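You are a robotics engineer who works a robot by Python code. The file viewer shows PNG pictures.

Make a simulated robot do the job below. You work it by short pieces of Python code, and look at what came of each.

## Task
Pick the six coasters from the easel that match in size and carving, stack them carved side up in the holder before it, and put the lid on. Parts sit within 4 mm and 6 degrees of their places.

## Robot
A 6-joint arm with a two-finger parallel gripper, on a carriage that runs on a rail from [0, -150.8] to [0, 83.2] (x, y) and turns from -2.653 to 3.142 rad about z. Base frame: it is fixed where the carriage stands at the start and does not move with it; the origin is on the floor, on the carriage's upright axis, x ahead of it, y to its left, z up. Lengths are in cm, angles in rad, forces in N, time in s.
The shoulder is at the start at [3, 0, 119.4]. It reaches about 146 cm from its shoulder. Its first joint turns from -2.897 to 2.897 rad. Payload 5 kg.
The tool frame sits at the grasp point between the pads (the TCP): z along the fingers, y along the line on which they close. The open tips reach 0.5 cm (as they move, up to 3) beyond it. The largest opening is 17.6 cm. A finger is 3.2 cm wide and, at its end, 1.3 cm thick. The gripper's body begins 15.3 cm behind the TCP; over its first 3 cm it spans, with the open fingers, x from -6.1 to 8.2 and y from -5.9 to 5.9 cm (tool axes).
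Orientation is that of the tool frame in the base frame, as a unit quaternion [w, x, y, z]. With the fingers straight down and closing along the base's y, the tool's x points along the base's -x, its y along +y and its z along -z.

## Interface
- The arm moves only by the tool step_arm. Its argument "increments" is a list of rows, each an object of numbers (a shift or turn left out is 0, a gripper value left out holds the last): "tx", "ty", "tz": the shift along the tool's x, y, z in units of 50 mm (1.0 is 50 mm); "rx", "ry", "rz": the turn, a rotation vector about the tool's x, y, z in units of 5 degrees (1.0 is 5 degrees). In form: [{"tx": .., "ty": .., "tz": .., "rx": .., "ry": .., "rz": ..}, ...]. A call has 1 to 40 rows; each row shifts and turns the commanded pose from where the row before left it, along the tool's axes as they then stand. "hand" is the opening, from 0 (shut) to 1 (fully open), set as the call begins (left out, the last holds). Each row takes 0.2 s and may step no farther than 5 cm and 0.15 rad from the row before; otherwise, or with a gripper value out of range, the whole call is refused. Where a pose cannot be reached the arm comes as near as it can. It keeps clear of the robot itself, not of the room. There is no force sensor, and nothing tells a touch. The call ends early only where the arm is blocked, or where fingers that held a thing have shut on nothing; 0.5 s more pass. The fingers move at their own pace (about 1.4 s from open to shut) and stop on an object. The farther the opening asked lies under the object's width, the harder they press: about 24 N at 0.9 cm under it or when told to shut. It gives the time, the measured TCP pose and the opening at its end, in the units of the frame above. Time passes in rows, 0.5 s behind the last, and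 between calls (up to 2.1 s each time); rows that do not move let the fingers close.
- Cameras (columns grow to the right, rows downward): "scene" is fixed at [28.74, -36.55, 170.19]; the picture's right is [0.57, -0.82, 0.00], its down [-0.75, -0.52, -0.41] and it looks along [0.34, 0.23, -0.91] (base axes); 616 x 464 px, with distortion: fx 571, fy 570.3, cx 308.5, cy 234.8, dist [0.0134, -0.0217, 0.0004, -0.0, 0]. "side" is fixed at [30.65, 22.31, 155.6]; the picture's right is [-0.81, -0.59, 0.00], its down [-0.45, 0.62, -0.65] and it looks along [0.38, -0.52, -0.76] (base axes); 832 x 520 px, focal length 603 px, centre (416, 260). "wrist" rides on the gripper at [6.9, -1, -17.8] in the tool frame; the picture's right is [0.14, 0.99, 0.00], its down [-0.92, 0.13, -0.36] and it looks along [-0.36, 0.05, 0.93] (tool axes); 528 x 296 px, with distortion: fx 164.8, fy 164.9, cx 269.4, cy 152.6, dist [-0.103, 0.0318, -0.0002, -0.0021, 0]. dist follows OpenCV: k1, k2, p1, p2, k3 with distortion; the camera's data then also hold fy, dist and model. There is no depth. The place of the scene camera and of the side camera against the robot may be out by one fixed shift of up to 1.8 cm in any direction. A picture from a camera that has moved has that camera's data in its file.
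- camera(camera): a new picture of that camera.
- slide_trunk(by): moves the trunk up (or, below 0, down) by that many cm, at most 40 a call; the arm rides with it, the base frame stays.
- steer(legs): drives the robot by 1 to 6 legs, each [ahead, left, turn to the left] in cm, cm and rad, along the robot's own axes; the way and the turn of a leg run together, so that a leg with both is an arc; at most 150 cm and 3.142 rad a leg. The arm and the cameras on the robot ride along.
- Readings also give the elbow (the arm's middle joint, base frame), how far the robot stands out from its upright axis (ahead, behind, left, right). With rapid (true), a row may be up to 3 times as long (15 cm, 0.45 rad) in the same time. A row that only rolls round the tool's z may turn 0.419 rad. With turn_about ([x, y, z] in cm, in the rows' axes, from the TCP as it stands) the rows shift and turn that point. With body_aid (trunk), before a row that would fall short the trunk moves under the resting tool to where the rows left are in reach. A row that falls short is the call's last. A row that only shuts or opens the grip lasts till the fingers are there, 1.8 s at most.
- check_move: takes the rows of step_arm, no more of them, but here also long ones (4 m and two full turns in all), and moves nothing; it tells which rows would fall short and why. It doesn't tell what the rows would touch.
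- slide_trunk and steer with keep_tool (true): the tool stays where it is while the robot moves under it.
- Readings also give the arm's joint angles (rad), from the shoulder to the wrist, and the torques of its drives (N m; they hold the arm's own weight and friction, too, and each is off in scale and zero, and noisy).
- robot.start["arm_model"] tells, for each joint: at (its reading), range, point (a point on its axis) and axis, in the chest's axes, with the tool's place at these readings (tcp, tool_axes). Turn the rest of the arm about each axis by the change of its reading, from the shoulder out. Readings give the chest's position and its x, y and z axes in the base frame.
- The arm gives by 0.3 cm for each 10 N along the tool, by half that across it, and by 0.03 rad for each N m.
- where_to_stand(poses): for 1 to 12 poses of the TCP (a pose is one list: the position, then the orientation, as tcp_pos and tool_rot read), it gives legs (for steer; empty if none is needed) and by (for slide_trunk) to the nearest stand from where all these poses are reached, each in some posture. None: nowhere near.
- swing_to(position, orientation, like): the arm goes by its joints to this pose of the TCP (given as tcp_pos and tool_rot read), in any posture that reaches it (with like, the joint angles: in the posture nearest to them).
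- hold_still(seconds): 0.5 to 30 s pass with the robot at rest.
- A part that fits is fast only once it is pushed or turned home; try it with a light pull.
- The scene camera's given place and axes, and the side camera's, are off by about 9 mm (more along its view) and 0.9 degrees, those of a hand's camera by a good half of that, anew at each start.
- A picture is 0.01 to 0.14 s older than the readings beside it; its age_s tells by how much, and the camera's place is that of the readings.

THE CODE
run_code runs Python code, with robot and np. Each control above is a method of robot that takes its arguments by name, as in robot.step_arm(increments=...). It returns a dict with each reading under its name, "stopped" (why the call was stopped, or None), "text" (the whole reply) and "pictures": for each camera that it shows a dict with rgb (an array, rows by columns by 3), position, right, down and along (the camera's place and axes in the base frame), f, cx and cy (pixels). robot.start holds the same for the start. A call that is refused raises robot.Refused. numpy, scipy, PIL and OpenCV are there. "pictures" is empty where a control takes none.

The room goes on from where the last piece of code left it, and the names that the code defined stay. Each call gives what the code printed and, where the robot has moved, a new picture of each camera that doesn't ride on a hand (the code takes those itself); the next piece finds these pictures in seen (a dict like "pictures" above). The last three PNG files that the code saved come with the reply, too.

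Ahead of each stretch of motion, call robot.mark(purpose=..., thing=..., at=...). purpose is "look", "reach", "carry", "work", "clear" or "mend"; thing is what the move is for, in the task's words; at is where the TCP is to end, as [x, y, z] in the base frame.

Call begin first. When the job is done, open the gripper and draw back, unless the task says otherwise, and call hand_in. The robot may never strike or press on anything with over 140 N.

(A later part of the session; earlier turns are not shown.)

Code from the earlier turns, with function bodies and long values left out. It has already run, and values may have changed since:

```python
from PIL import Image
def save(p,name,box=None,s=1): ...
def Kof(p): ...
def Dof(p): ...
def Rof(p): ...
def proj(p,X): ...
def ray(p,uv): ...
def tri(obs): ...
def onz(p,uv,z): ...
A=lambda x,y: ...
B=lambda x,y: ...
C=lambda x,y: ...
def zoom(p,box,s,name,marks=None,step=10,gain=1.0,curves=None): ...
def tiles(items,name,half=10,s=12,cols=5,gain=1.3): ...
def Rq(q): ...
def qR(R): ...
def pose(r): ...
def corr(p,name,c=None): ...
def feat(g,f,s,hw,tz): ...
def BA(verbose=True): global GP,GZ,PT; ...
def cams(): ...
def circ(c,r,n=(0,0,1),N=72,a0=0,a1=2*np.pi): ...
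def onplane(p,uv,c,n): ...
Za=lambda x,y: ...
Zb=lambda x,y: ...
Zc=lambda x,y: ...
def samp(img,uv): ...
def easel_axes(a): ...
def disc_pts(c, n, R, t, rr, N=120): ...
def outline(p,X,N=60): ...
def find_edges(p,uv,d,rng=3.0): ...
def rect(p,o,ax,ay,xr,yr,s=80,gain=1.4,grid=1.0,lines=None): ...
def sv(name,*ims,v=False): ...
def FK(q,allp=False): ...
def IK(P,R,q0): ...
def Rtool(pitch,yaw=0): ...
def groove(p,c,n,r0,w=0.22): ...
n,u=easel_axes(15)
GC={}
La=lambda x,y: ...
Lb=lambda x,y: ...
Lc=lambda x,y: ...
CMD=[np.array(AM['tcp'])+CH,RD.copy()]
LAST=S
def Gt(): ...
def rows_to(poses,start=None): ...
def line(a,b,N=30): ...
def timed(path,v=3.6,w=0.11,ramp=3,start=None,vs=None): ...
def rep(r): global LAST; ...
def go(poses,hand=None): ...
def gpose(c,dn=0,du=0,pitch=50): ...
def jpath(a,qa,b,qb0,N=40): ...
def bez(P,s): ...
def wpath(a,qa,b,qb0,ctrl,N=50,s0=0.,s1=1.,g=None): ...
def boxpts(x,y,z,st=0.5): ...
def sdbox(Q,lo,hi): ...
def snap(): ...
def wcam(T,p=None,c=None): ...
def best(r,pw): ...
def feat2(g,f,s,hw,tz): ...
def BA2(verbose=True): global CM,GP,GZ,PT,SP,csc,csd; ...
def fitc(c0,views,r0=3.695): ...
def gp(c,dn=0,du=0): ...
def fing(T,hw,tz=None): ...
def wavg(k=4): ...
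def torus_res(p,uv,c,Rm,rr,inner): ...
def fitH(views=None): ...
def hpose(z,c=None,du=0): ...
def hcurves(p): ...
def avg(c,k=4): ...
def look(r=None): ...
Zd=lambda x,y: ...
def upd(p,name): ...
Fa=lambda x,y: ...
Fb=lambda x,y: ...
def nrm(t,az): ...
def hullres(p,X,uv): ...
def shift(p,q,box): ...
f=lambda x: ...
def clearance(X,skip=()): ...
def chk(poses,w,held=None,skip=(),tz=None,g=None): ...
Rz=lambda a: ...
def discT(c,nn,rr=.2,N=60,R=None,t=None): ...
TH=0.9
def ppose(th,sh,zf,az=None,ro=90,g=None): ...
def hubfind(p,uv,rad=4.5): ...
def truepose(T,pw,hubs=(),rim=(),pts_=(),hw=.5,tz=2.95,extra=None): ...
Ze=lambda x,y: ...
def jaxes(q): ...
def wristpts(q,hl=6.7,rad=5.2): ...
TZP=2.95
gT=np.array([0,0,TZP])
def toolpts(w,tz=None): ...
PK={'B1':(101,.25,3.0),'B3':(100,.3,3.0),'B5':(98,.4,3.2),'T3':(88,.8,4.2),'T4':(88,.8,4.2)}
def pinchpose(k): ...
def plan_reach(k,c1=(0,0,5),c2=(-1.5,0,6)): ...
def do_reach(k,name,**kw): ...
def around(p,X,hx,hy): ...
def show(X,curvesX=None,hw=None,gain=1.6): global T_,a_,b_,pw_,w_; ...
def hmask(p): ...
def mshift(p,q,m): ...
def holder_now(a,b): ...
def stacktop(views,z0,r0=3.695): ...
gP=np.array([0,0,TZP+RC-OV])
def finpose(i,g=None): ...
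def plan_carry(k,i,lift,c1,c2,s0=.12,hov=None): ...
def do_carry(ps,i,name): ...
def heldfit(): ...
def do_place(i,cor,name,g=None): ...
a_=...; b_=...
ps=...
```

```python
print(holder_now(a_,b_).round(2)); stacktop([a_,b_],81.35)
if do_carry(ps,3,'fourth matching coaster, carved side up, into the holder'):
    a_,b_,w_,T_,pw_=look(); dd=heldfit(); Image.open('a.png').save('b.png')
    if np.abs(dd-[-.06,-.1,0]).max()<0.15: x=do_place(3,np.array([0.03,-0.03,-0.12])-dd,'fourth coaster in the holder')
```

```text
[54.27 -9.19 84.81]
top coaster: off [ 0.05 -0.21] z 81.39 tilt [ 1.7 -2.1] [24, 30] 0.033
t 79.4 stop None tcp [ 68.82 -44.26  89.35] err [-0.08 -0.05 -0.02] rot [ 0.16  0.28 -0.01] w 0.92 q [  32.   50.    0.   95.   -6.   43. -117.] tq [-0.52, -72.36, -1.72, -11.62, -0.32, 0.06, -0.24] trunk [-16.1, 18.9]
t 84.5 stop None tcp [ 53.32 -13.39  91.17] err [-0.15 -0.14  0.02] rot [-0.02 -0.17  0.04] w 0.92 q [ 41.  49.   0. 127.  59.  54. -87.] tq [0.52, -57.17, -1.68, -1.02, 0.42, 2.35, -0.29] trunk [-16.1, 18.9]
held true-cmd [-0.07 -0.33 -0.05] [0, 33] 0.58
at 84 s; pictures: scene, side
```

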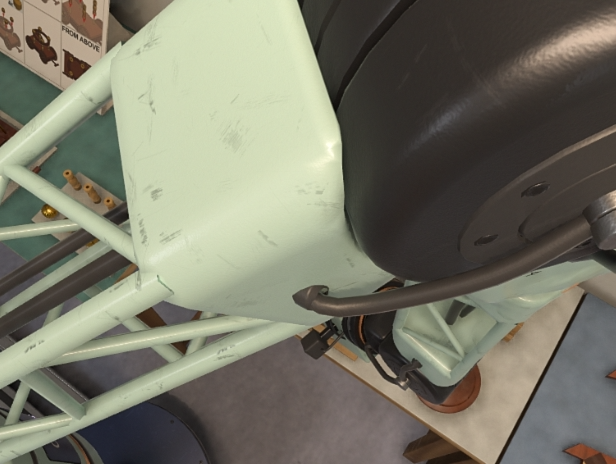

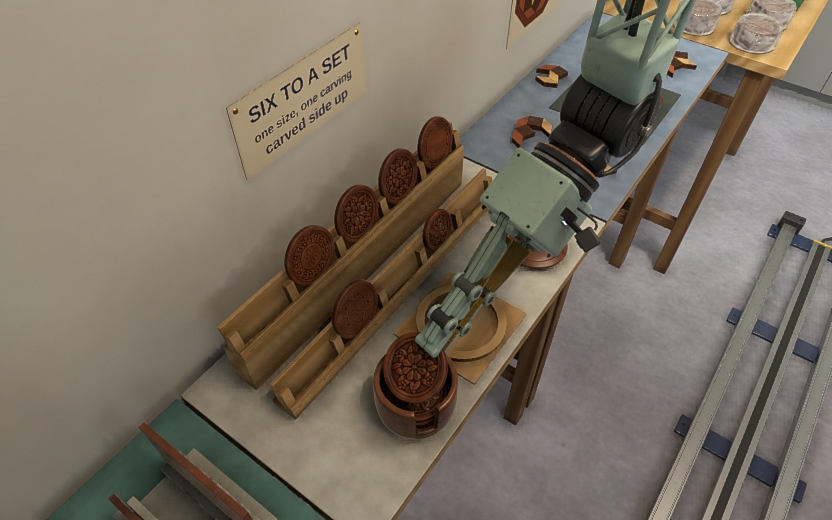

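View /workdir/runs/start0/a.png

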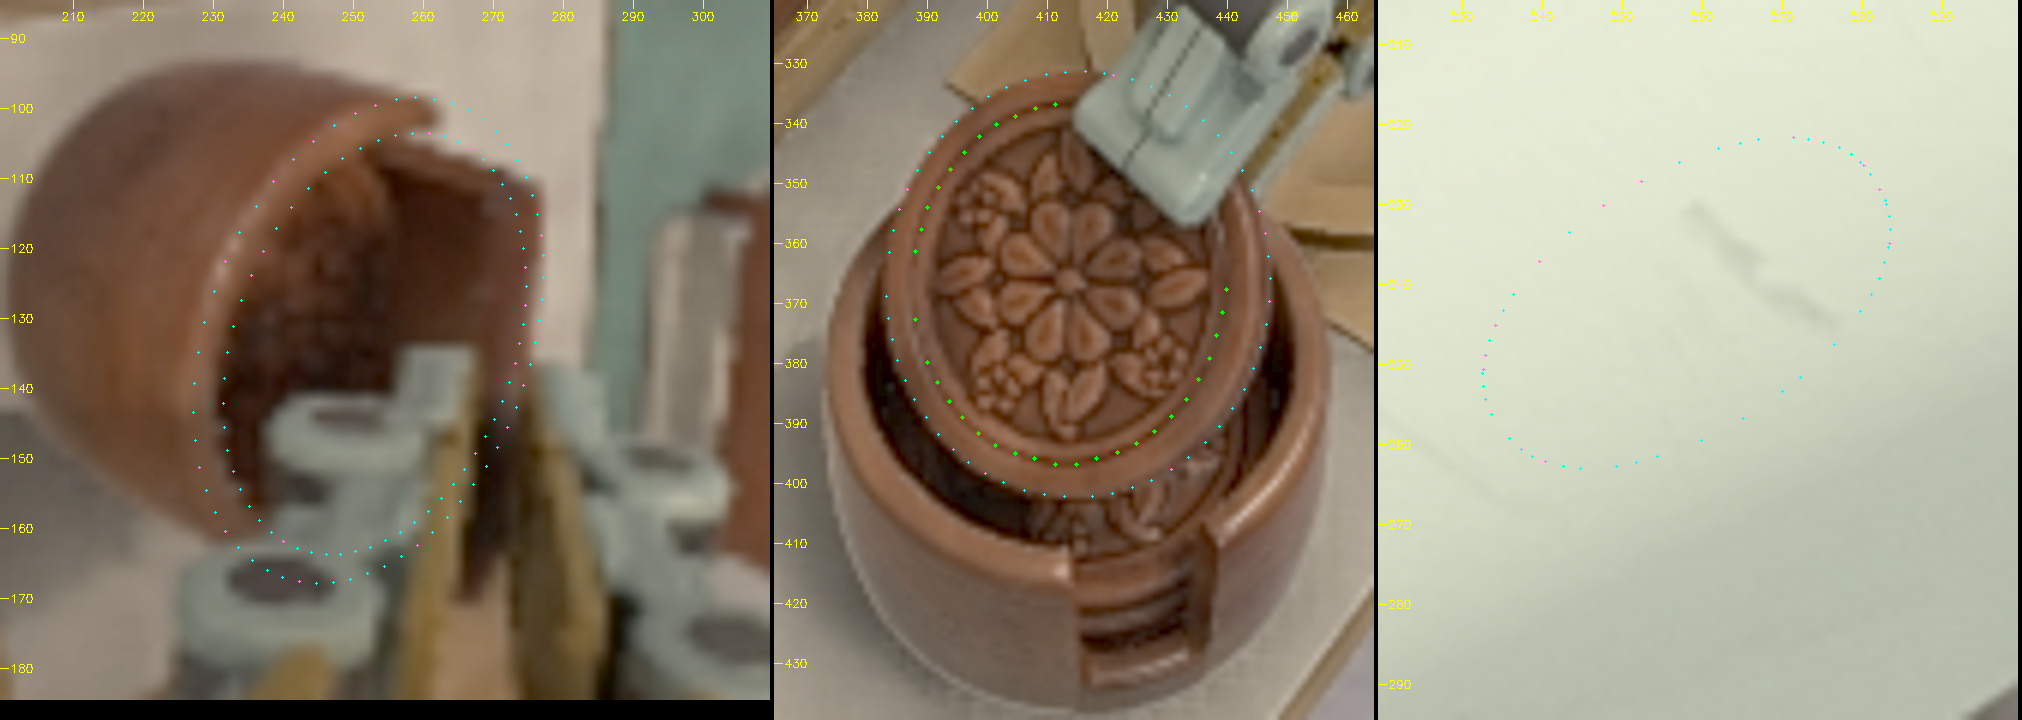

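```python
x=do_place(3,np.array([0.1,0.24,-0.12]),'fourth coaster in the holder')
```

```text
t 85.8 stop None tcp [ 53.4  -13.15  88.08] err [-0.09 -0.06  0.11] rot [-0.12 -0.11 -0.07] w 0.87 q [ 41.  52.   0. 127.  61.  52. -89.] tq [-0.29, -61.79, -2.18, 3.52, 0.2, 2.78, -0.21] trunk [-16.1, 18.9]
t 87.8 stop None tcp [ 52.68 -16.25  90.62] err [-0.17 -0.17  0.07] rot [-0.12 -0.11 -0.07] w 1.4 q [ 43.  50.   0. 125.  56.  54. -85.] tq [-0.78, -60.96, -1.35, 2.91, 0.24, 2.61, -0.18] trunk [-16.1, 18.9]
top coaster: off [-0.02 -0.16] z 82.26 tilt [-0.5 -0.2] [31] 0.014
at 88 s; pictures: scene, side, a.png
```

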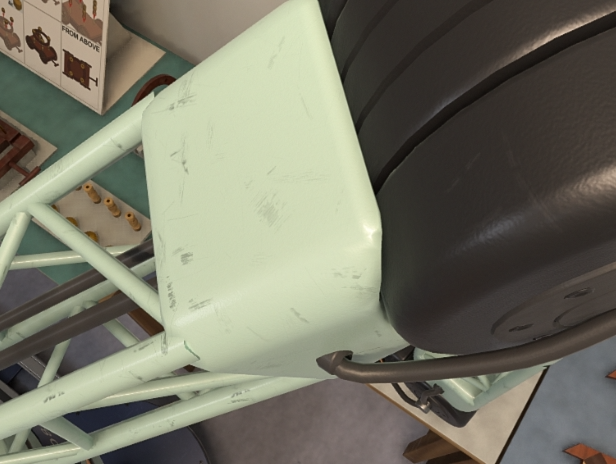

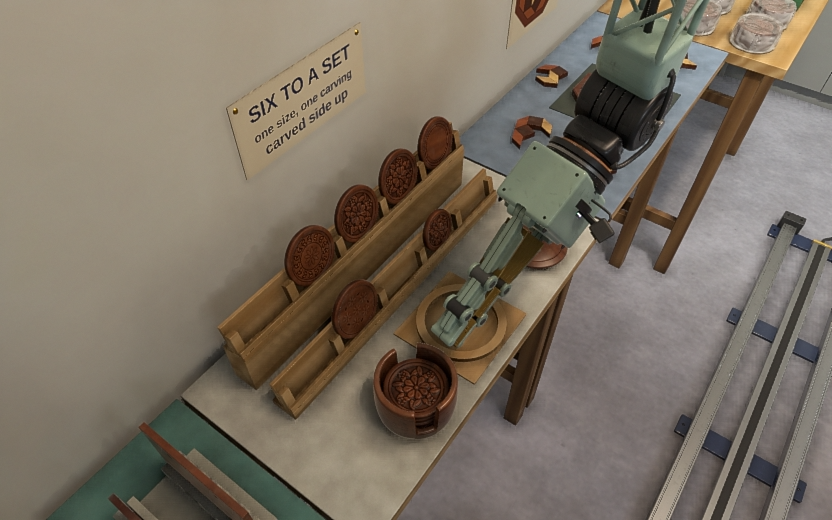

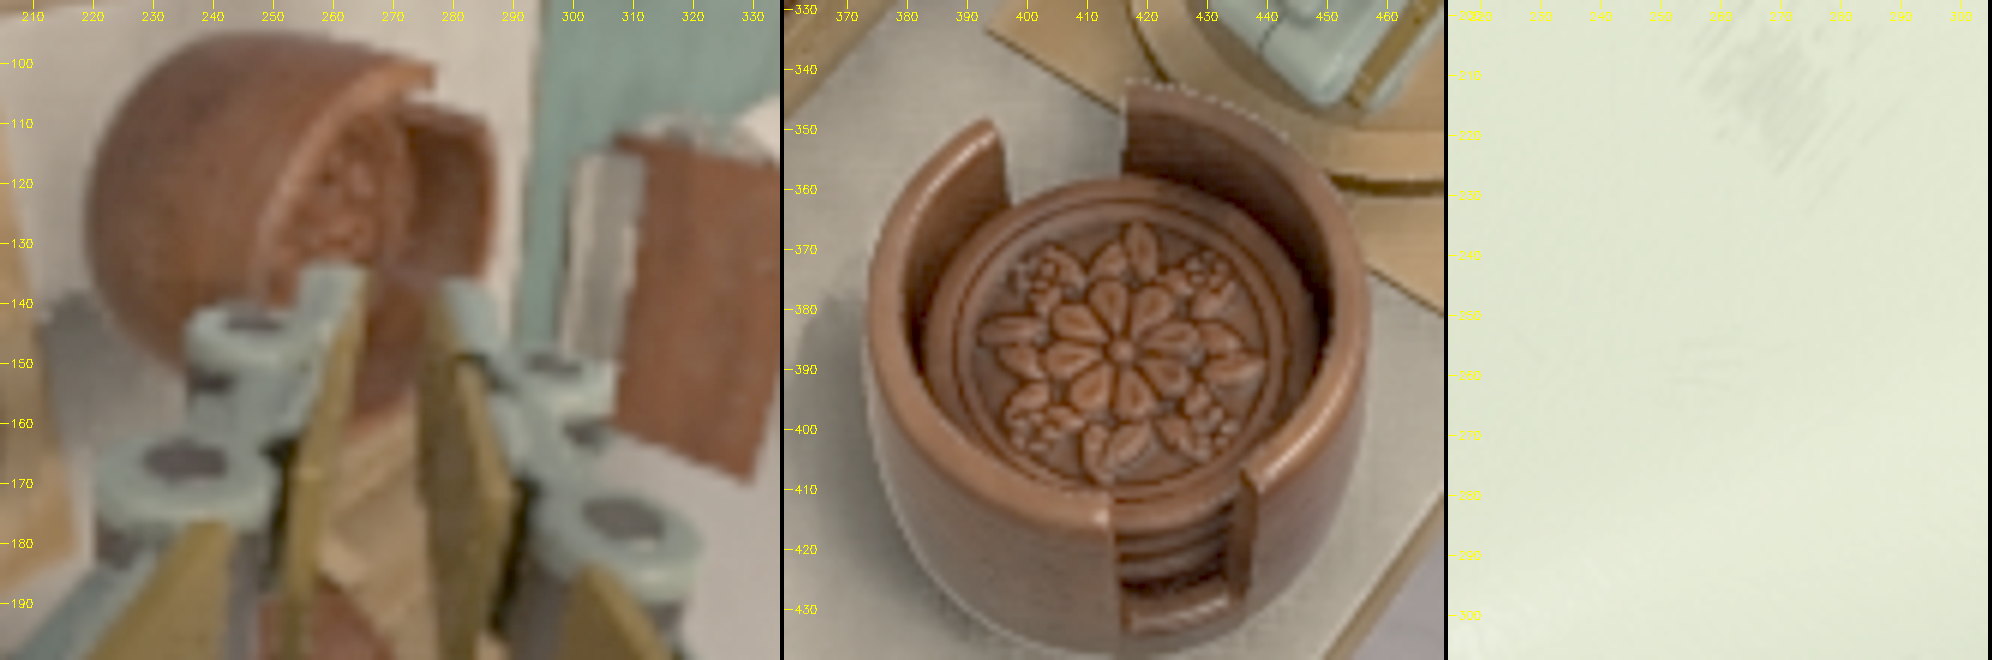

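```python
PK['T3']=(89,1.0,5.0);PK['T4']=(89,1.0,5.0)
def plan_reach(k,c1,c2):
    g=pinchpose(k); g=(g[0]+[0.08,0,-0.08],g[1]); pre=(g[0]+[0,0,3.0],g[1])
    s_=CMD[0]+CMD[1]@gT; e=pre[0]+pre[1]@gT
    path,Q=wpath(CMD,LAST['joint angles'],pre,[.3,.6,0,2,0,.6,-1.9],[s_+c1,e+c2],s1=.97,g=gT)
    ps=timed(path+line(pre,g,8),w=.12,vs=list(np.interp(np.arange(len(path)),[0,36,49],[3.2,3.2,1.5]))+[1.3]*8)
    TP=toolpts(PK[k][2],TZP); cl=[clearance(P+TP@R.T) for P,R in ps]; hw=[round(float(82.8-(P+TP@R.T)[:,0].max()),1) for P,R in ps]
    ww=min(82.8-wristpts(q,4.7,4.6)[:,0].max() for q in Q)
    t=robot.check_move(increments=rows_to(ps))['text']
    print(len(ps),cl,'hand-wall',hw,'wrist-wall',round(ww,1),'min|j6|',np.degrees(np.abs(Q[:,5]).min()).round(),t,(g[0]+g[1]@gT).round(2))
    return ps,('every row' in t and min(c[0] for c in cl)>0.45 and min(c[0] for c in cl[:-5])>0.8 and ww>1.2 and min(hw)>1.2)
if do_reach('T3','fifth matching coaster (top row, middle)',c1=np.array([3,-3,8]),c2=np.array([-4,0,4.5])):
    show(GC['T3']+u*3,discT(GC['T3']+n*TH/2,n),2.55)
    ps,ok=plan_carry('T3',4,[np.array([0.2,0,1.2]),np.array([-0.3,0,3.8])],np.array([-3,0,2.5]),[np.array([4,-4,8]),np.array([0,0,4.5])],s0=.12); print(ok)
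```

```text
22 [(2.0, 'holder'), (2.69, 'holder'), (3.83, 'holder'), (5.17, 'holder'), (6.61, 'holder'), (8.1, 'holder'), (9.61, 'holder'), (9.72, 'B2'), (9.82, 'B2'), (9.72, 'wall'), (8.45, 'T3'), (6.99, 'T3'), (5.65, 'T3'), (4.54, 'T3'), (3.64, 'T3'), (3.06, 'T3'), (2.32, 'wall'), (1.8, 'wall'), (1.23, 'T3'), (0.76, 'T3'), (0.76, 'T3'), (0.75, 'T3')] hand-wall [22.0, 21.4, 20.2, 18.5, 16.9, 15.4, 13.9, 12.4, 11.1, 9.8, 8.6, 7.6, 6.6, 5.4, 4.2, 3.2, 2.4, 1.9, 1.6, 1.6, 1.6, 1.6] wrist-wall 2.1 min|j6| 36.0 every row is in reach [ 75.55 -23.83  93.1 ]
t 92.5 stop None tcp [ 75.36 -23.94  95.97] err [-0.14 -0.11 -0.08] rot [-0.08  0.11 -0.16] w 5.03 q [  18.   41.    0.  105.    0.   33. -109.] tq [-1.33, -66.26, 0.15, -11.2, 0.08, -0.04, -0.19] trunk [-16.1, 18.9]
23 wrist-wall 2.6 min j6 36.0 max j4 126.0 every row is in reach
[ 75.6 -23.8  90.6] (1.42, 'wall') (-0.32, 'boardT')
[ 75.8 -23.8  91.3] (1.3, 'wall') (-0.32, 'boardT')
[ 75.5 -23.8  93. ] (1.55, 'wall') (-0.28, 'boardT')
[ 74.6 -23.7  94.5] (2.41, 'wall') (1.01, 'boardT')
[ 72.6 -22.7  95.1] (3.94, 'wall') (2.82, 'divT')
[ 71.  -21.8  95.3] (4.51, 'wall') (3.86, 'divT')
[ 69.3 -20.7  95.4] (5.29, 'wall') (4.93, 'B2')
[ 67.5 -19.4  95.3] (6.25, 'wall') (4.4, 'B2')
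[ 65.8 -18.2  95.2] (7.35, 'wall') (4.45, 'B2')
[ 64.2 -17.   94.9] (8.25, 'wall') (5.16, 'B2')
[ 62.6 -15.8  94.6] (9.03, 'wall') (6.1, 'B2')
[ 61.2 -14.7  94.3] (9.93, 'wall') (5.65, 'holder')
[ 59.9 -13.6  93.8] (10.43, 'B2') (4.76, 'holder')
[ 58.8 -12.7  93.4] (9.68, 'holder') (4.29, 'holder')
[ 57.8 -11.9  92.9] (8.68, 'holder') (4.2, 'holder')
[ 57.  -11.2  92.3] (7.82, 'holder') (4.05, 'holder')
[ 56.3 -10.6  91.8] (7.06, 'holder') (3.76, 'holder')
[ 55.7 -10.1  91.2] (6.36, 'holder') (3.36, 'holder')
[55.2 -9.6 90.5] (5.7, 'holder') (2.88, 'holder')
[54.9 -9.3 89.9] (5.04, 'holder') (2.34, 'holder')
[54.6 -9.1 89.1] (4.26, 'holder') (1.71, 'holder')
[54.4 -8.9 88. ] (3.26, 'holder') (0.93, 'holder')
[54.4 -8.9 87.6] (2.85, 'holder') (0.73, 'holder')
True
at 93 s; pictures: scene, side, a.png
```

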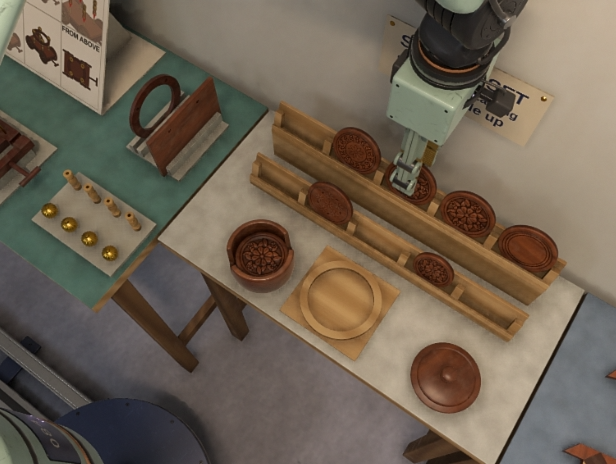

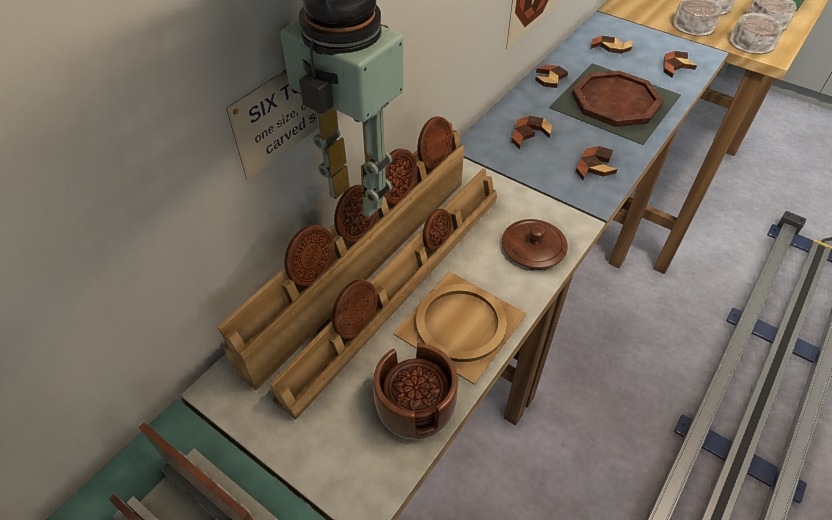

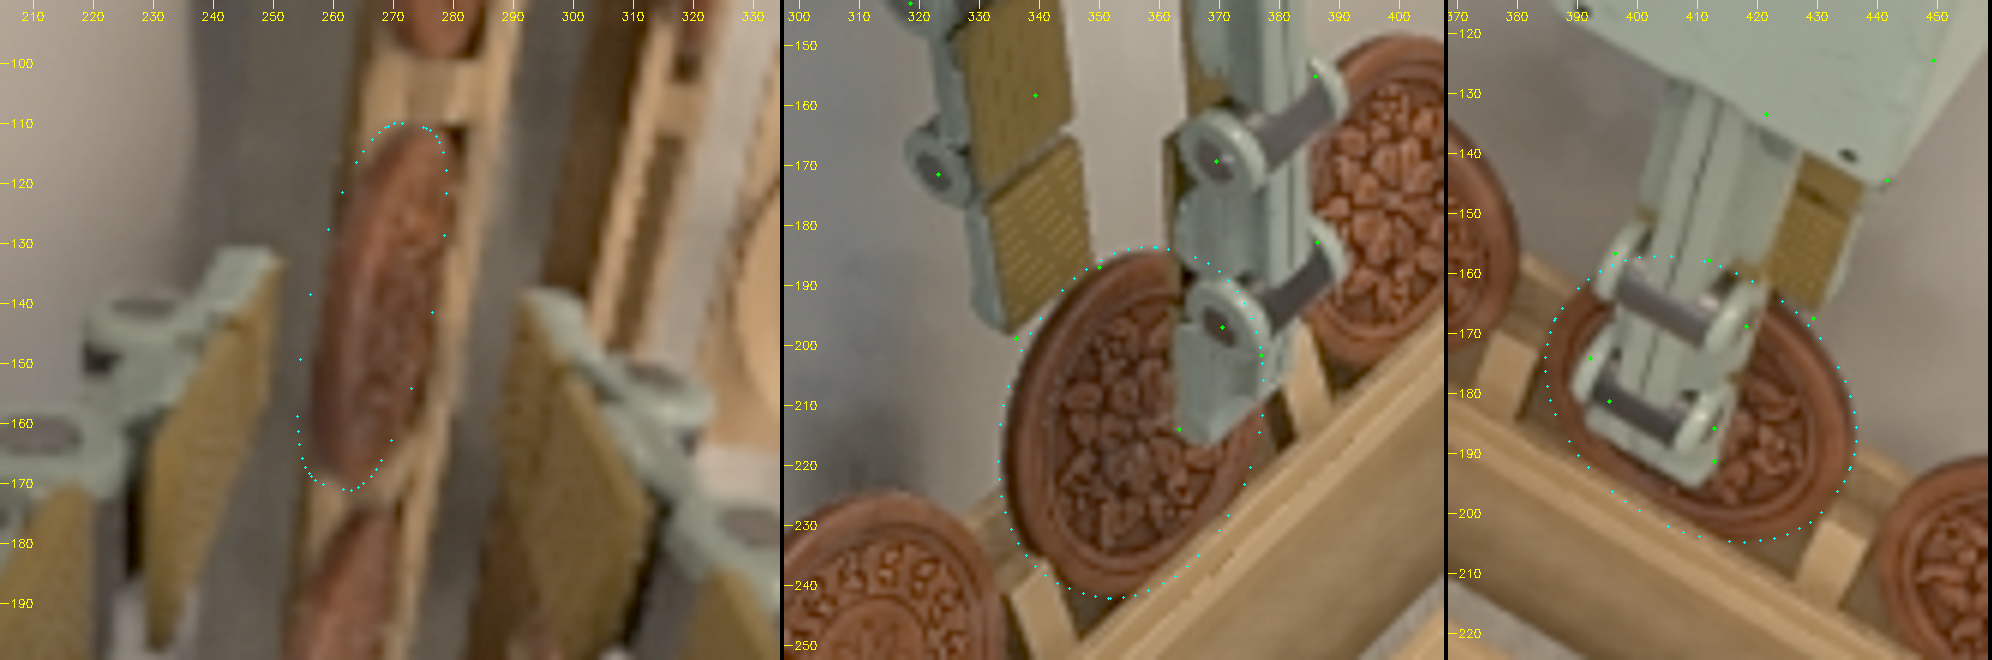

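```python
print(holder_now(a_,b_).round(2)); stacktop([a_,b_],82.25)
p0,R=CMD[0].copy(),CMD[1].copy()
r=go([(p0,R)],hand=0); show(GC['T3']+u*3,None); Image.open('a.png').save('b.png')
if 0.6<r['width']<1.6:
    robot.mark(purpose='carry',thing='fifth matching coaster, carved side up, into the holder',at=list(map(float,finpose(4)[0])))
    a=(p0+[0.1,0,1.2],R);b=(p0+[-0.6,0,4.0],R)
    r=go(timed(line(CMD,a,4)+line(a,b,6),vs=[1.1]*4+[1.8]*6,ramp=2))
    show(GC['T3']+[0,0,5],lambda T:T[0]+discT(gP,[0,1,0],.25)@T[1].T,.5)
```

```text
[54.27 -9.19 84.8 ]
top coaster: off [ 0.07 -0.22] z 82.23 tilt [ 1.1 -0.9] [30, 30] 0.039
t 93.5 stop None tcp [ 75.37 -23.94  96.01] err [-0.13 -0.11 -0.04] rot [-0.08  0.27 -0.16] w 0.99 q [  18.   41.    0.  105.    0.   34. -108.] tq [-2.21, -64.81, -0.37, -12.84, 0.24, -1.05, -0.62] trunk [-16.1, 18.9]
t 95.0 stop None tcp [ 74.84 -23.88 100.16] err [-0.06 -0.05  0.11] rot [-0.08 -0.05 -0.16] w 0.86 q [  18.   38.    0.  105.    0.   36. -109.] tq [-1.53, -63.4, -2.83, -12.55, -0.03, 0.15, -0.34] trunk [-16.1, 18.9]
at 95 s; pictures: scene, side, b.png, a.png
```

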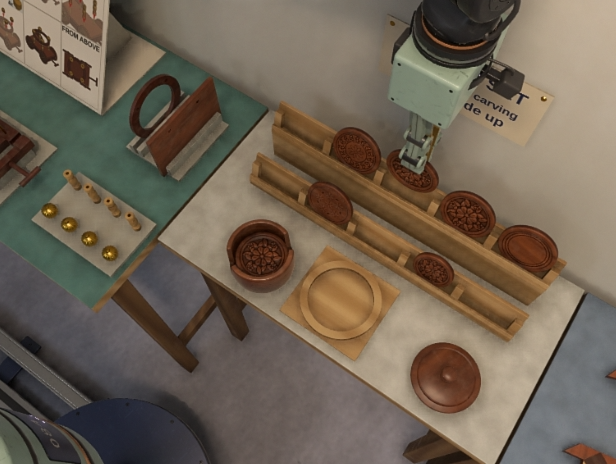

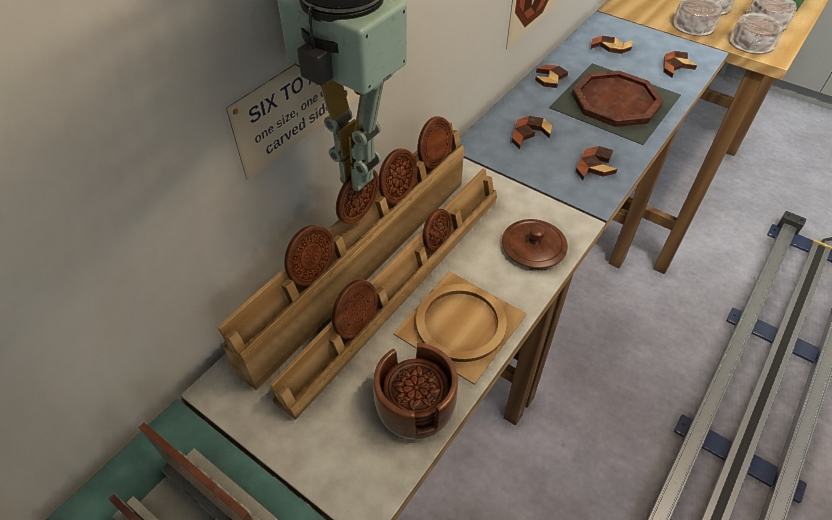

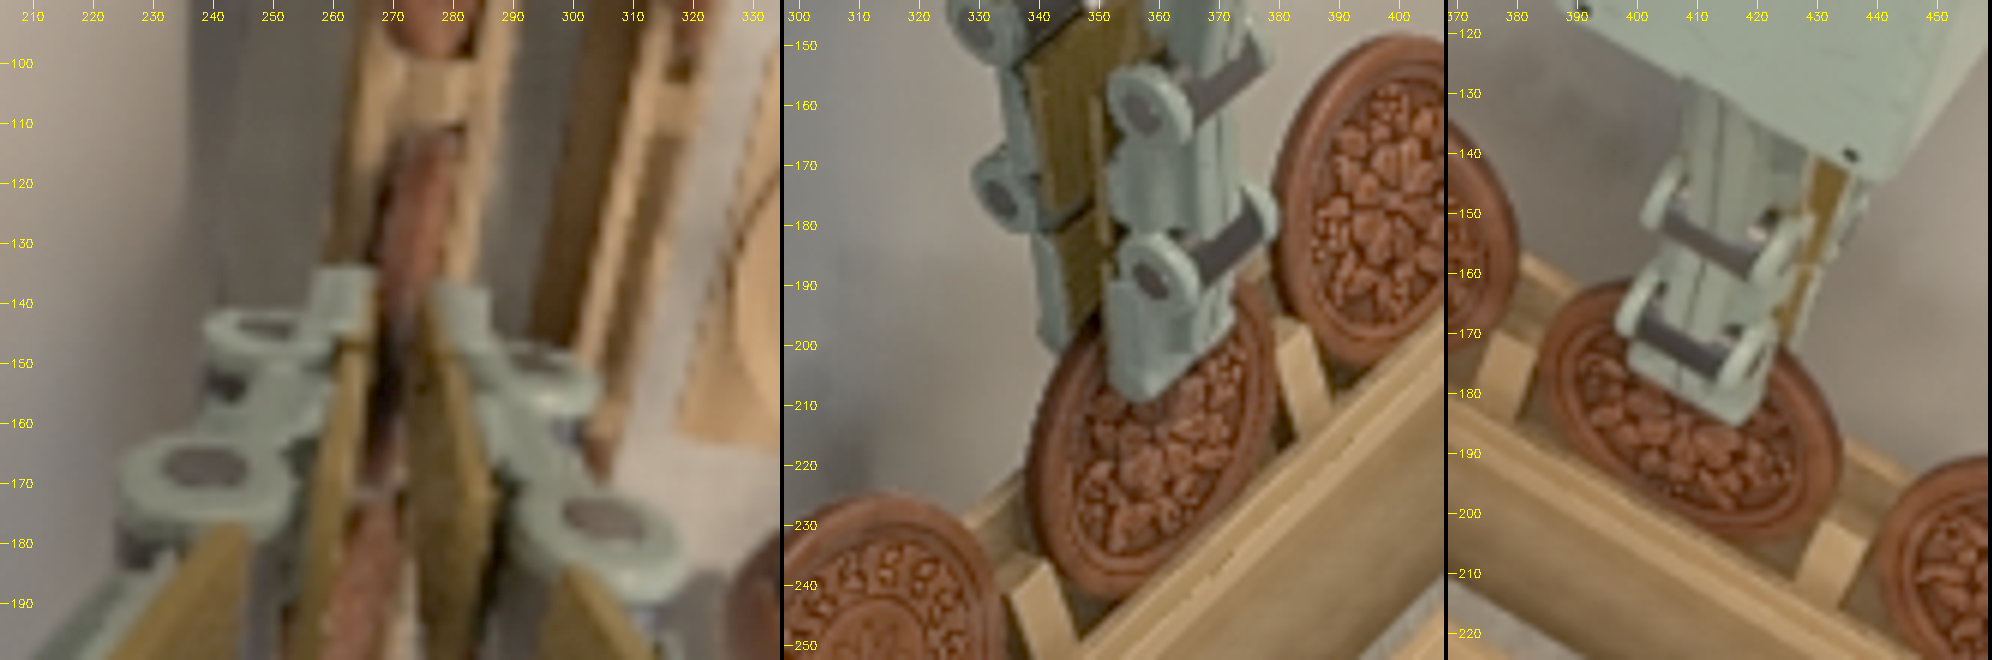

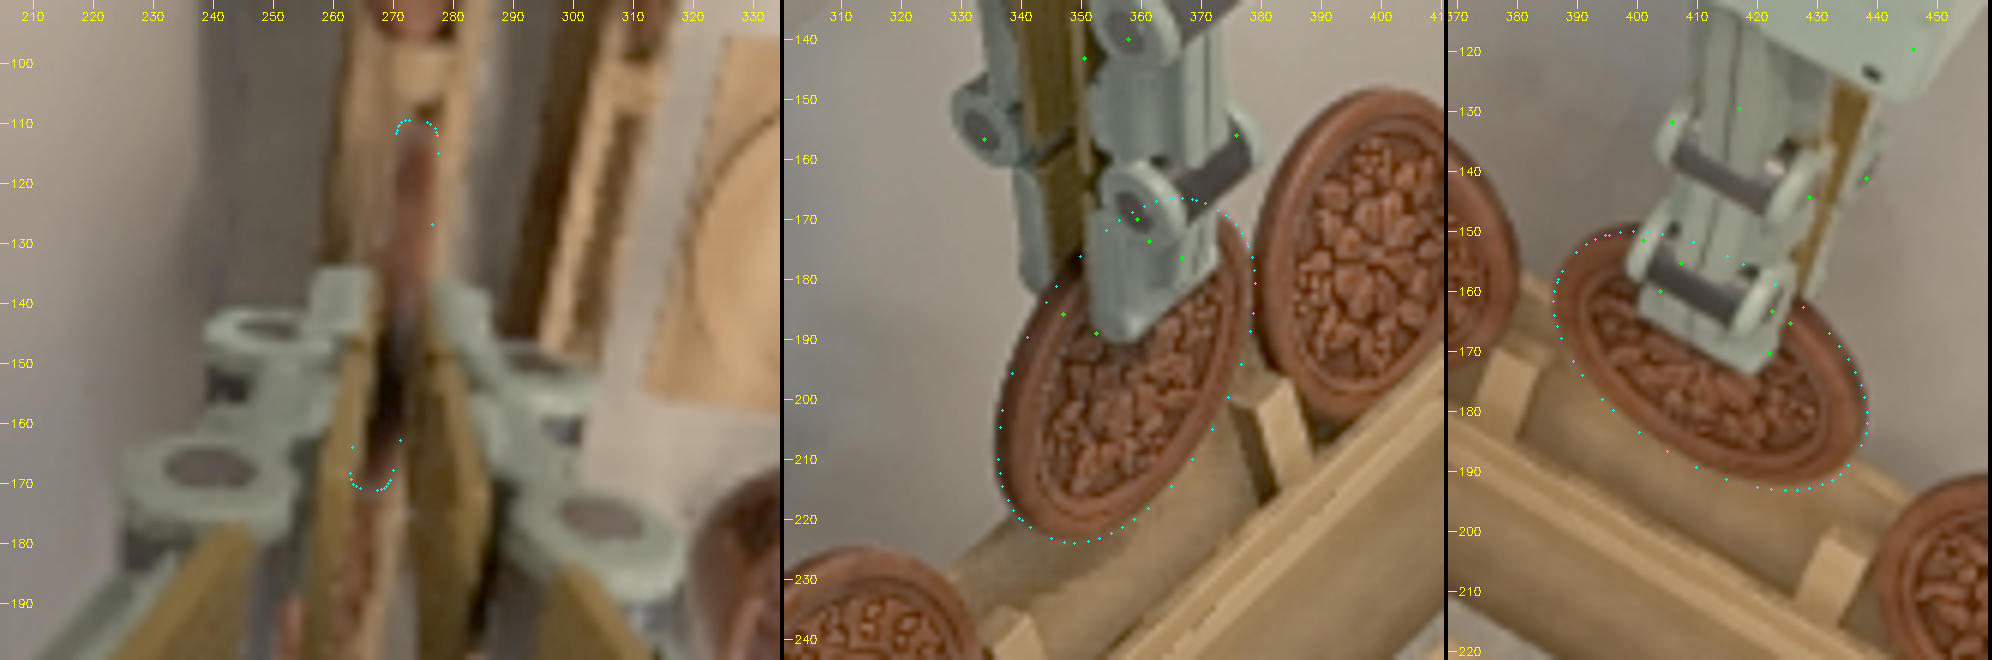

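```python
COR=np.array([0.1,0.18,-0.12])
ps,ok=plan_carry('T3',4,[np.array([-0.05,0,0.05]),np.array([-0.12,0,0.12])],np.array([-3,0,2.2]),[np.array([4,-4,8]),np.array([0,0,4.5])],s0=.08)
if ok:
    r=go(ps); a_,b_,w_,T_,pw_=look(); dd=heldfit(); Image.open('a.png').save('c.png')
```

```text
21 wrist-wall 3.0 min j6 36.0 max j4 126.0 every row is in reach
[ 74.7 -23.8  94.6] (2.38, 'wall') (0.95, 'boardT')
[ 73.6 -23.5  95. ] (3.32, 'wall') (2.14, 'boardT')
[ 72.3 -22.8  95.3] (3.82, 'wall') (3.06, 'divT')
[ 70.8 -21.9  95.4] (4.47, 'wall') (4.06, 'divT')
[ 69.1 -20.7  95.5] (5.34, 'wall') (5.06, 'B2')
[ 67.4 -19.5  95.4] (6.37, 'wall') (4.53, 'B2')
[ 65.7 -18.2  95.3] (7.54, 'wall') (4.57, 'B2')
[ 64.1 -17.   95. ] (8.29, 'wall') (5.24, 'B2')
[ 62.6 -15.8  94.7] (9.14, 'wall') (6.14, 'B2')
[ 61.2 -14.7  94.3] (10.1, 'wall') (5.7, 'holder')
[ 59.9 -13.6  93.9] (10.49, 'B2') (4.81, 'holder')
[ 58.8 -12.7  93.4] (9.66, 'holder') (4.37, 'holder')
[ 57.8 -11.8  92.9] (8.67, 'holder') (4.27, 'holder')
[ 57.  -11.1  92.4] (7.82, 'holder') (4.1, 'holder')
[ 56.3 -10.5  91.8] (7.08, 'holder') (3.79, 'holder')
[ 55.7 -10.   91.2] (6.39, 'holder') (3.37, 'holder')
[55.2 -9.5 90.6] (5.74, 'holder') (2.87, 'holder')
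[54.9 -9.2 89.9] (5.08, 'holder') (2.31, 'holder')
[54.6 -8.9 89.1] (4.27, 'holder') (1.63, 'holder')
[54.4 -8.8 88. ] (3.3, 'holder') (0.85, 'holder')
[54.4 -8.8 87.6] (2.9, 'holder') (0.67, 'holder')
t 99.8 stop None tcp [ 53.1  -13.54  90.68] err [-0.31 -0.02 -0.01] rot [-0.15  0.27 -0.06] w 0.86 q [ 43.  52.   0. 125.  58.  59. -88.] tq [0.18, -63.49, -2.06, 1.95, 0.36, 2.79, -0.12] trunk [-16.1, 18.9]
held true-cmd [-0.18 -0.28  0.12] [0, 33] 0.55
at 100 s; pictures: scene, side
```

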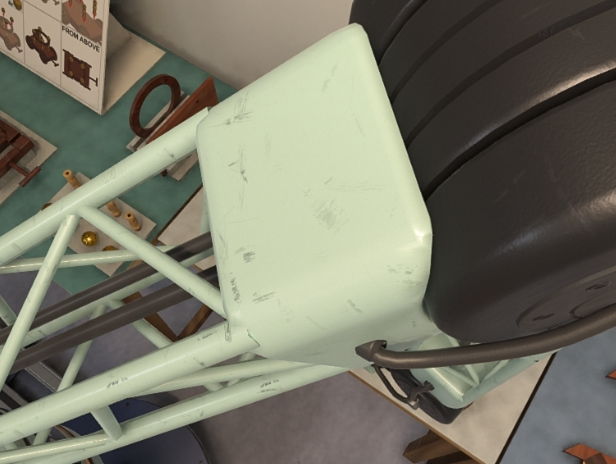

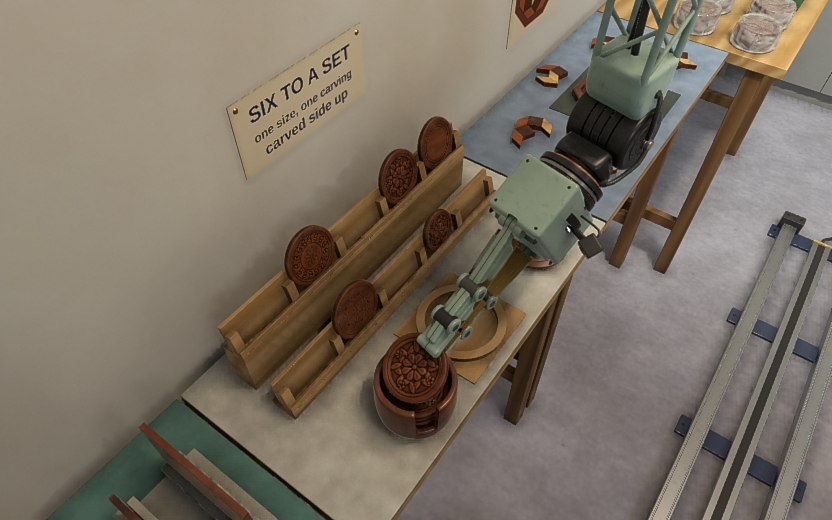

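View /workdir/runs/start0/a.png

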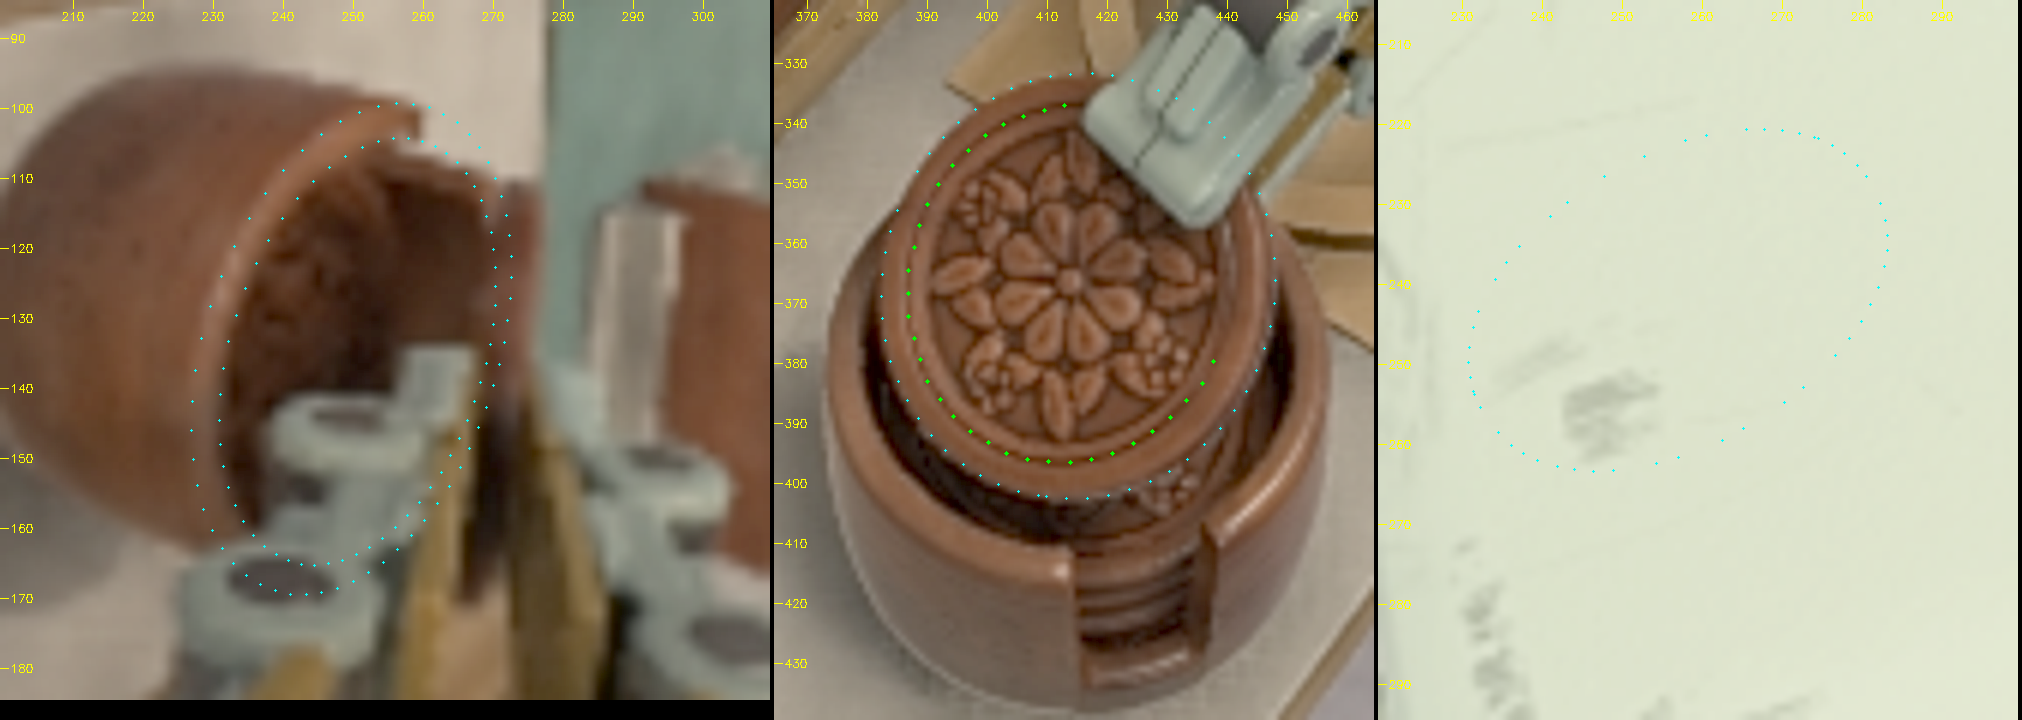

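```python
x=do_place(4,np.array([0.14,0.32,-0.15]),'fifth coaster in the holder')
```

```text
t 101.2 stop None tcp [ 53.29 -13.47  88.03] err [-0.16 -0.09  0.03] rot [-0.1   0.21  0.03] w 0.86 q [ 43.  55.   0. 125.  59.  58. -90.] tq [-0.28, -62.02, -2.66, 1.88, 0.19, 2.6, -0.38] trunk [-16.1, 18.9]
t 103.0 stop None tcp [ 52.63 -16.71  90.26] err [-0.13 -0.09  0.01] rot [-0.15  0.27 -0.06] w 1.41 q [ 45.  53.   0. 123.  55.  60. -86.] tq [-0.77, -62.26, -1.1, 0.34, 0.46, 2.88, -0.15] trunk [-16.1, 18.9]
top coaster: off [-0.13 -0.04] z 83.44 tilt [ 0.2 -0.5] [48] 0.02
at 103 s; pictures: scene, side, a.png
```

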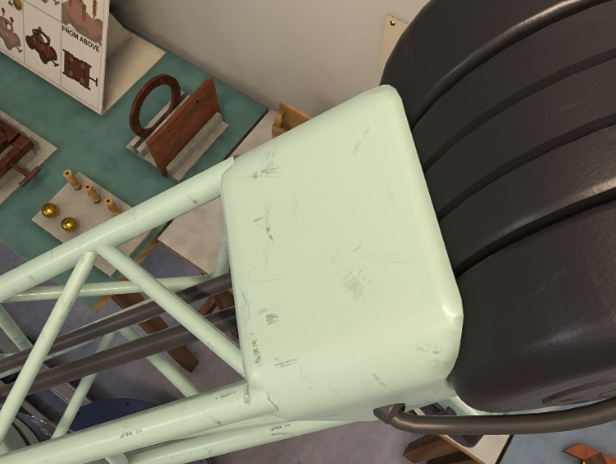

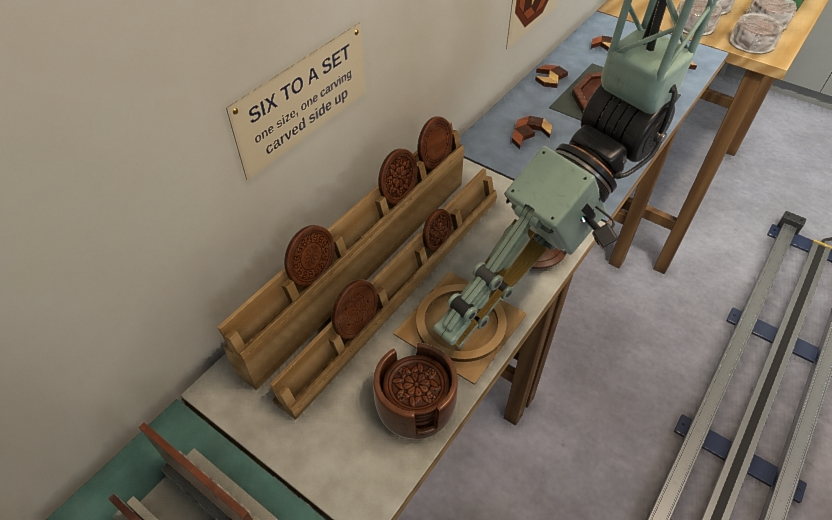

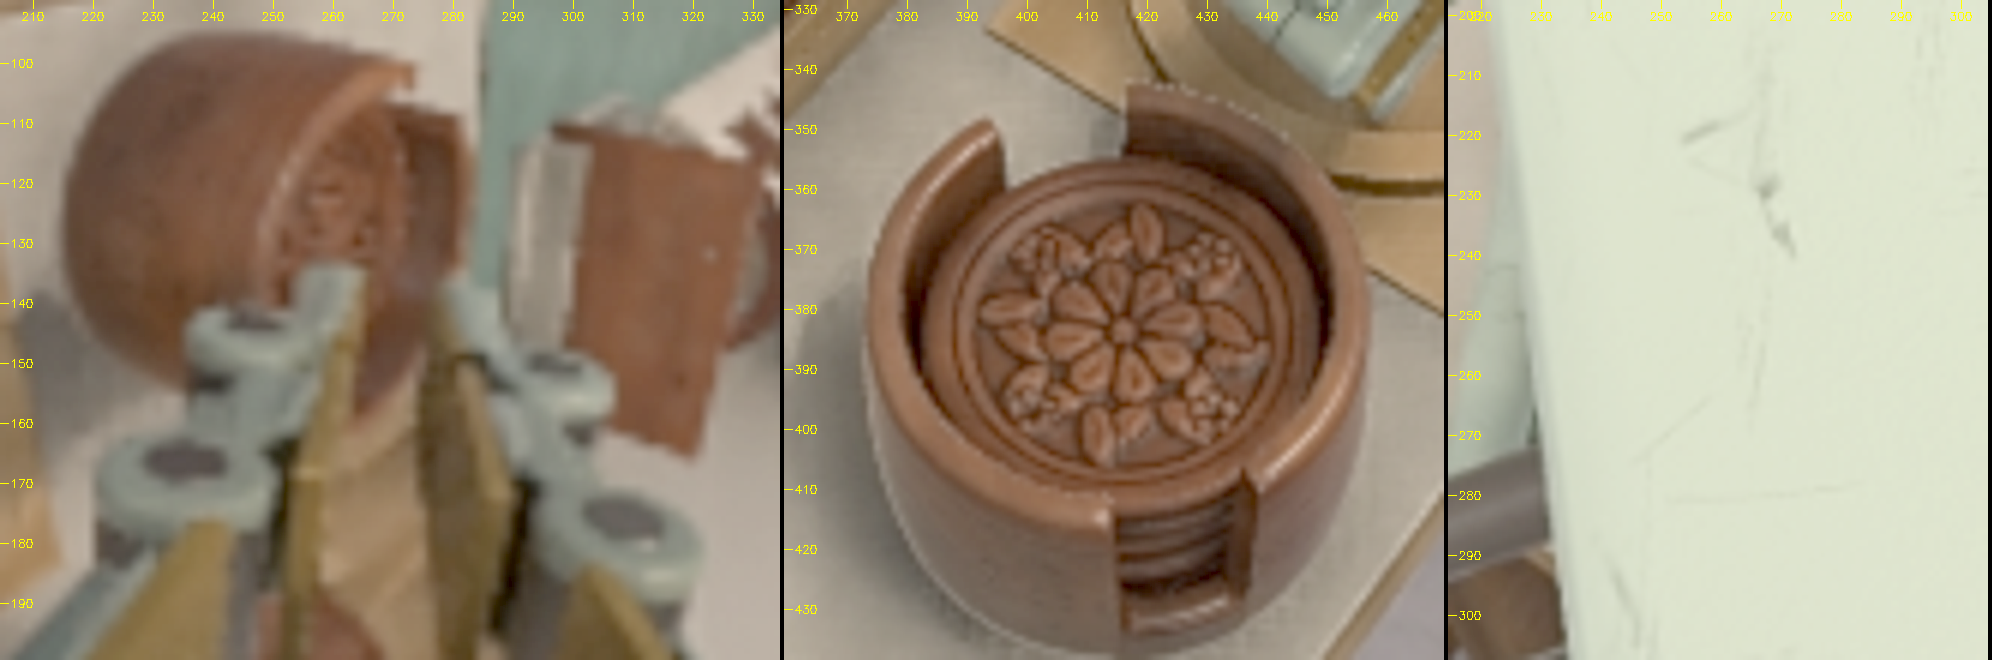

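```python
PK['T4']=(88.5,1.1,5.1)
if do_reach('T4','sixth matching coaster (top row, fourth)',c1=np.array([3,-6,8]),c2=np.array([-4,0,4.5])):
    show(GC['T4']+u*3,discT(GC['T4']+n*TH/2,n),2.6)
    print(holder_now(a_,b_).round(2)); stacktop([a_,b_],83.15)
    COR=np.array([0.12,0.26,-0.12])
    ps,ok=plan_carry('T4',5,[np.array([0.1,0,1.2]),np.array([-0.6,0,4.0])],np.array([-3,0,2.5]),[np.array([4,-7,7.5]),np.array([0,0,4])],s0=.1,hov=2.0); print(ok)
```

```text
23 [(1.98, 'holder'), (2.8, 'holder'), (4.16, 'holder'), (5.76, 'holder'), (7.45, 'holder'), (9.22, 'holder'), (11.01, 'holder'), (11.45, 'B4'), (10.8, 'B4'), (9.87, 'B4'), (9.1, 'B4'), (8.37, 'T4'), (6.96, 'T4'), (5.67, 'T4'), (4.48, 'T4'), (3.53, 'T4'), (3.03, 'T4'), (2.53, 'wall'), (1.99, 'wall'), (1.19, 'T4'), (0.72, 'T4'), (0.71, 'T4'), (0.7, 'T4')] hand-wall [22.4, 21.8, 20.7, 19.2, 17.7, 16.2, 14.8, 13.5, 12.2, 11.0, 9.9, 8.8, 7.8, 6.7, 5.4, 4.3, 3.3, 2.6, 2.1, 1.8, 1.8, 1.8, 1.8] wrist-wall 2.2 min|j6| 38.0 every row is in reach [ 75.45 -34.03  93.12]
t 108.1 stop None tcp [ 75.21 -34.04  96.18] err [-0.17 -0.01  0.11] rot [0.16 0.04 0.  ] w 5.08 q [  25.   43.    0.  100.    1.   36. -116.] tq [-1.48, -67.1, -1.26, -10.6, -0.02, -0.09, -0.06] trunk [-16.1, 18.9]
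[54.27 -9.19 84.8 ]
top coaster: off [-0.01 -0.18] z 83.12 tilt [-0.7  0. ] [34, 47] 0.04
23 wrist-wall 3.0 min j6 39.0 max j4 123.0 every row is in reach
[ 75.6 -34.   90.6] (1.7, 'wall') (-0.32, 'boardT')
[ 75.6 -34.   91.4] (1.64, 'wall') (-0.32, 'boardT')
[ 75.3 -34.   93. ] (2.0, 'wall') (-0.04, 'boardT')
[ 74.4 -33.9  94.7] (2.83, 'wall') (1.25, 'boardT')
[ 72.6 -32.6  95.2] (4.07, 'wall') (2.69, 'divT')
[ 71.1 -31.1  95.4] (4.78, 'wall') (3.67, 'divT')
[ 69.4 -29.2  95.4] (5.62, 'wall') (3.96, 'B4')
[ 67.7 -27.1  95.3] (6.62, 'wall') (5.13, 'B4')
[ 65.9 -25.   95.1] (7.73, 'wall') (7.11, 'B4')
[ 64.3 -22.9  94.8] (8.67, 'wall') (6.67, 'B2')
[ 62.7 -20.8  94.4] (9.44, 'wall') (6.48, 'B2')
[ 61.3 -18.9  94. ] (10.3, 'wall') (6.76, 'holder')
[ 60.  -17.1  93.5] (10.79, 'B2') (5.11, 'holder')
[ 58.9 -15.5  93. ] (10.21, 'holder') (3.96, 'holder')
[ 57.9 -14.   92.5] (8.7, 'holder') (3.74, 'holder')
[ 57.  -12.8  91.9] (7.44, 'holder') (3.89, 'holder')
[ 56.3 -11.7  91.4] (6.44, 'holder') (3.74, 'holder')
[ 55.7 -10.8  90.8] (5.65, 'holder') (3.4, 'holder')
[ 55.3 -10.1  90.2] (4.98, 'holder') (2.92, 'holder')
[54.9 -9.5 89.6] (4.4, 'holder') (2.36, 'holder')
[54.7 -9.1 89. ] (3.77, 'holder') (1.81, 'holder')
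[54.4 -8.8 87.9] (2.69, 'holder') (0.79, 'holder')
[54.4 -8.7 87.5] (2.27, 'holder') (0.52, 'holder')
True
at 108 s; pictures: scene, side, a.png
```

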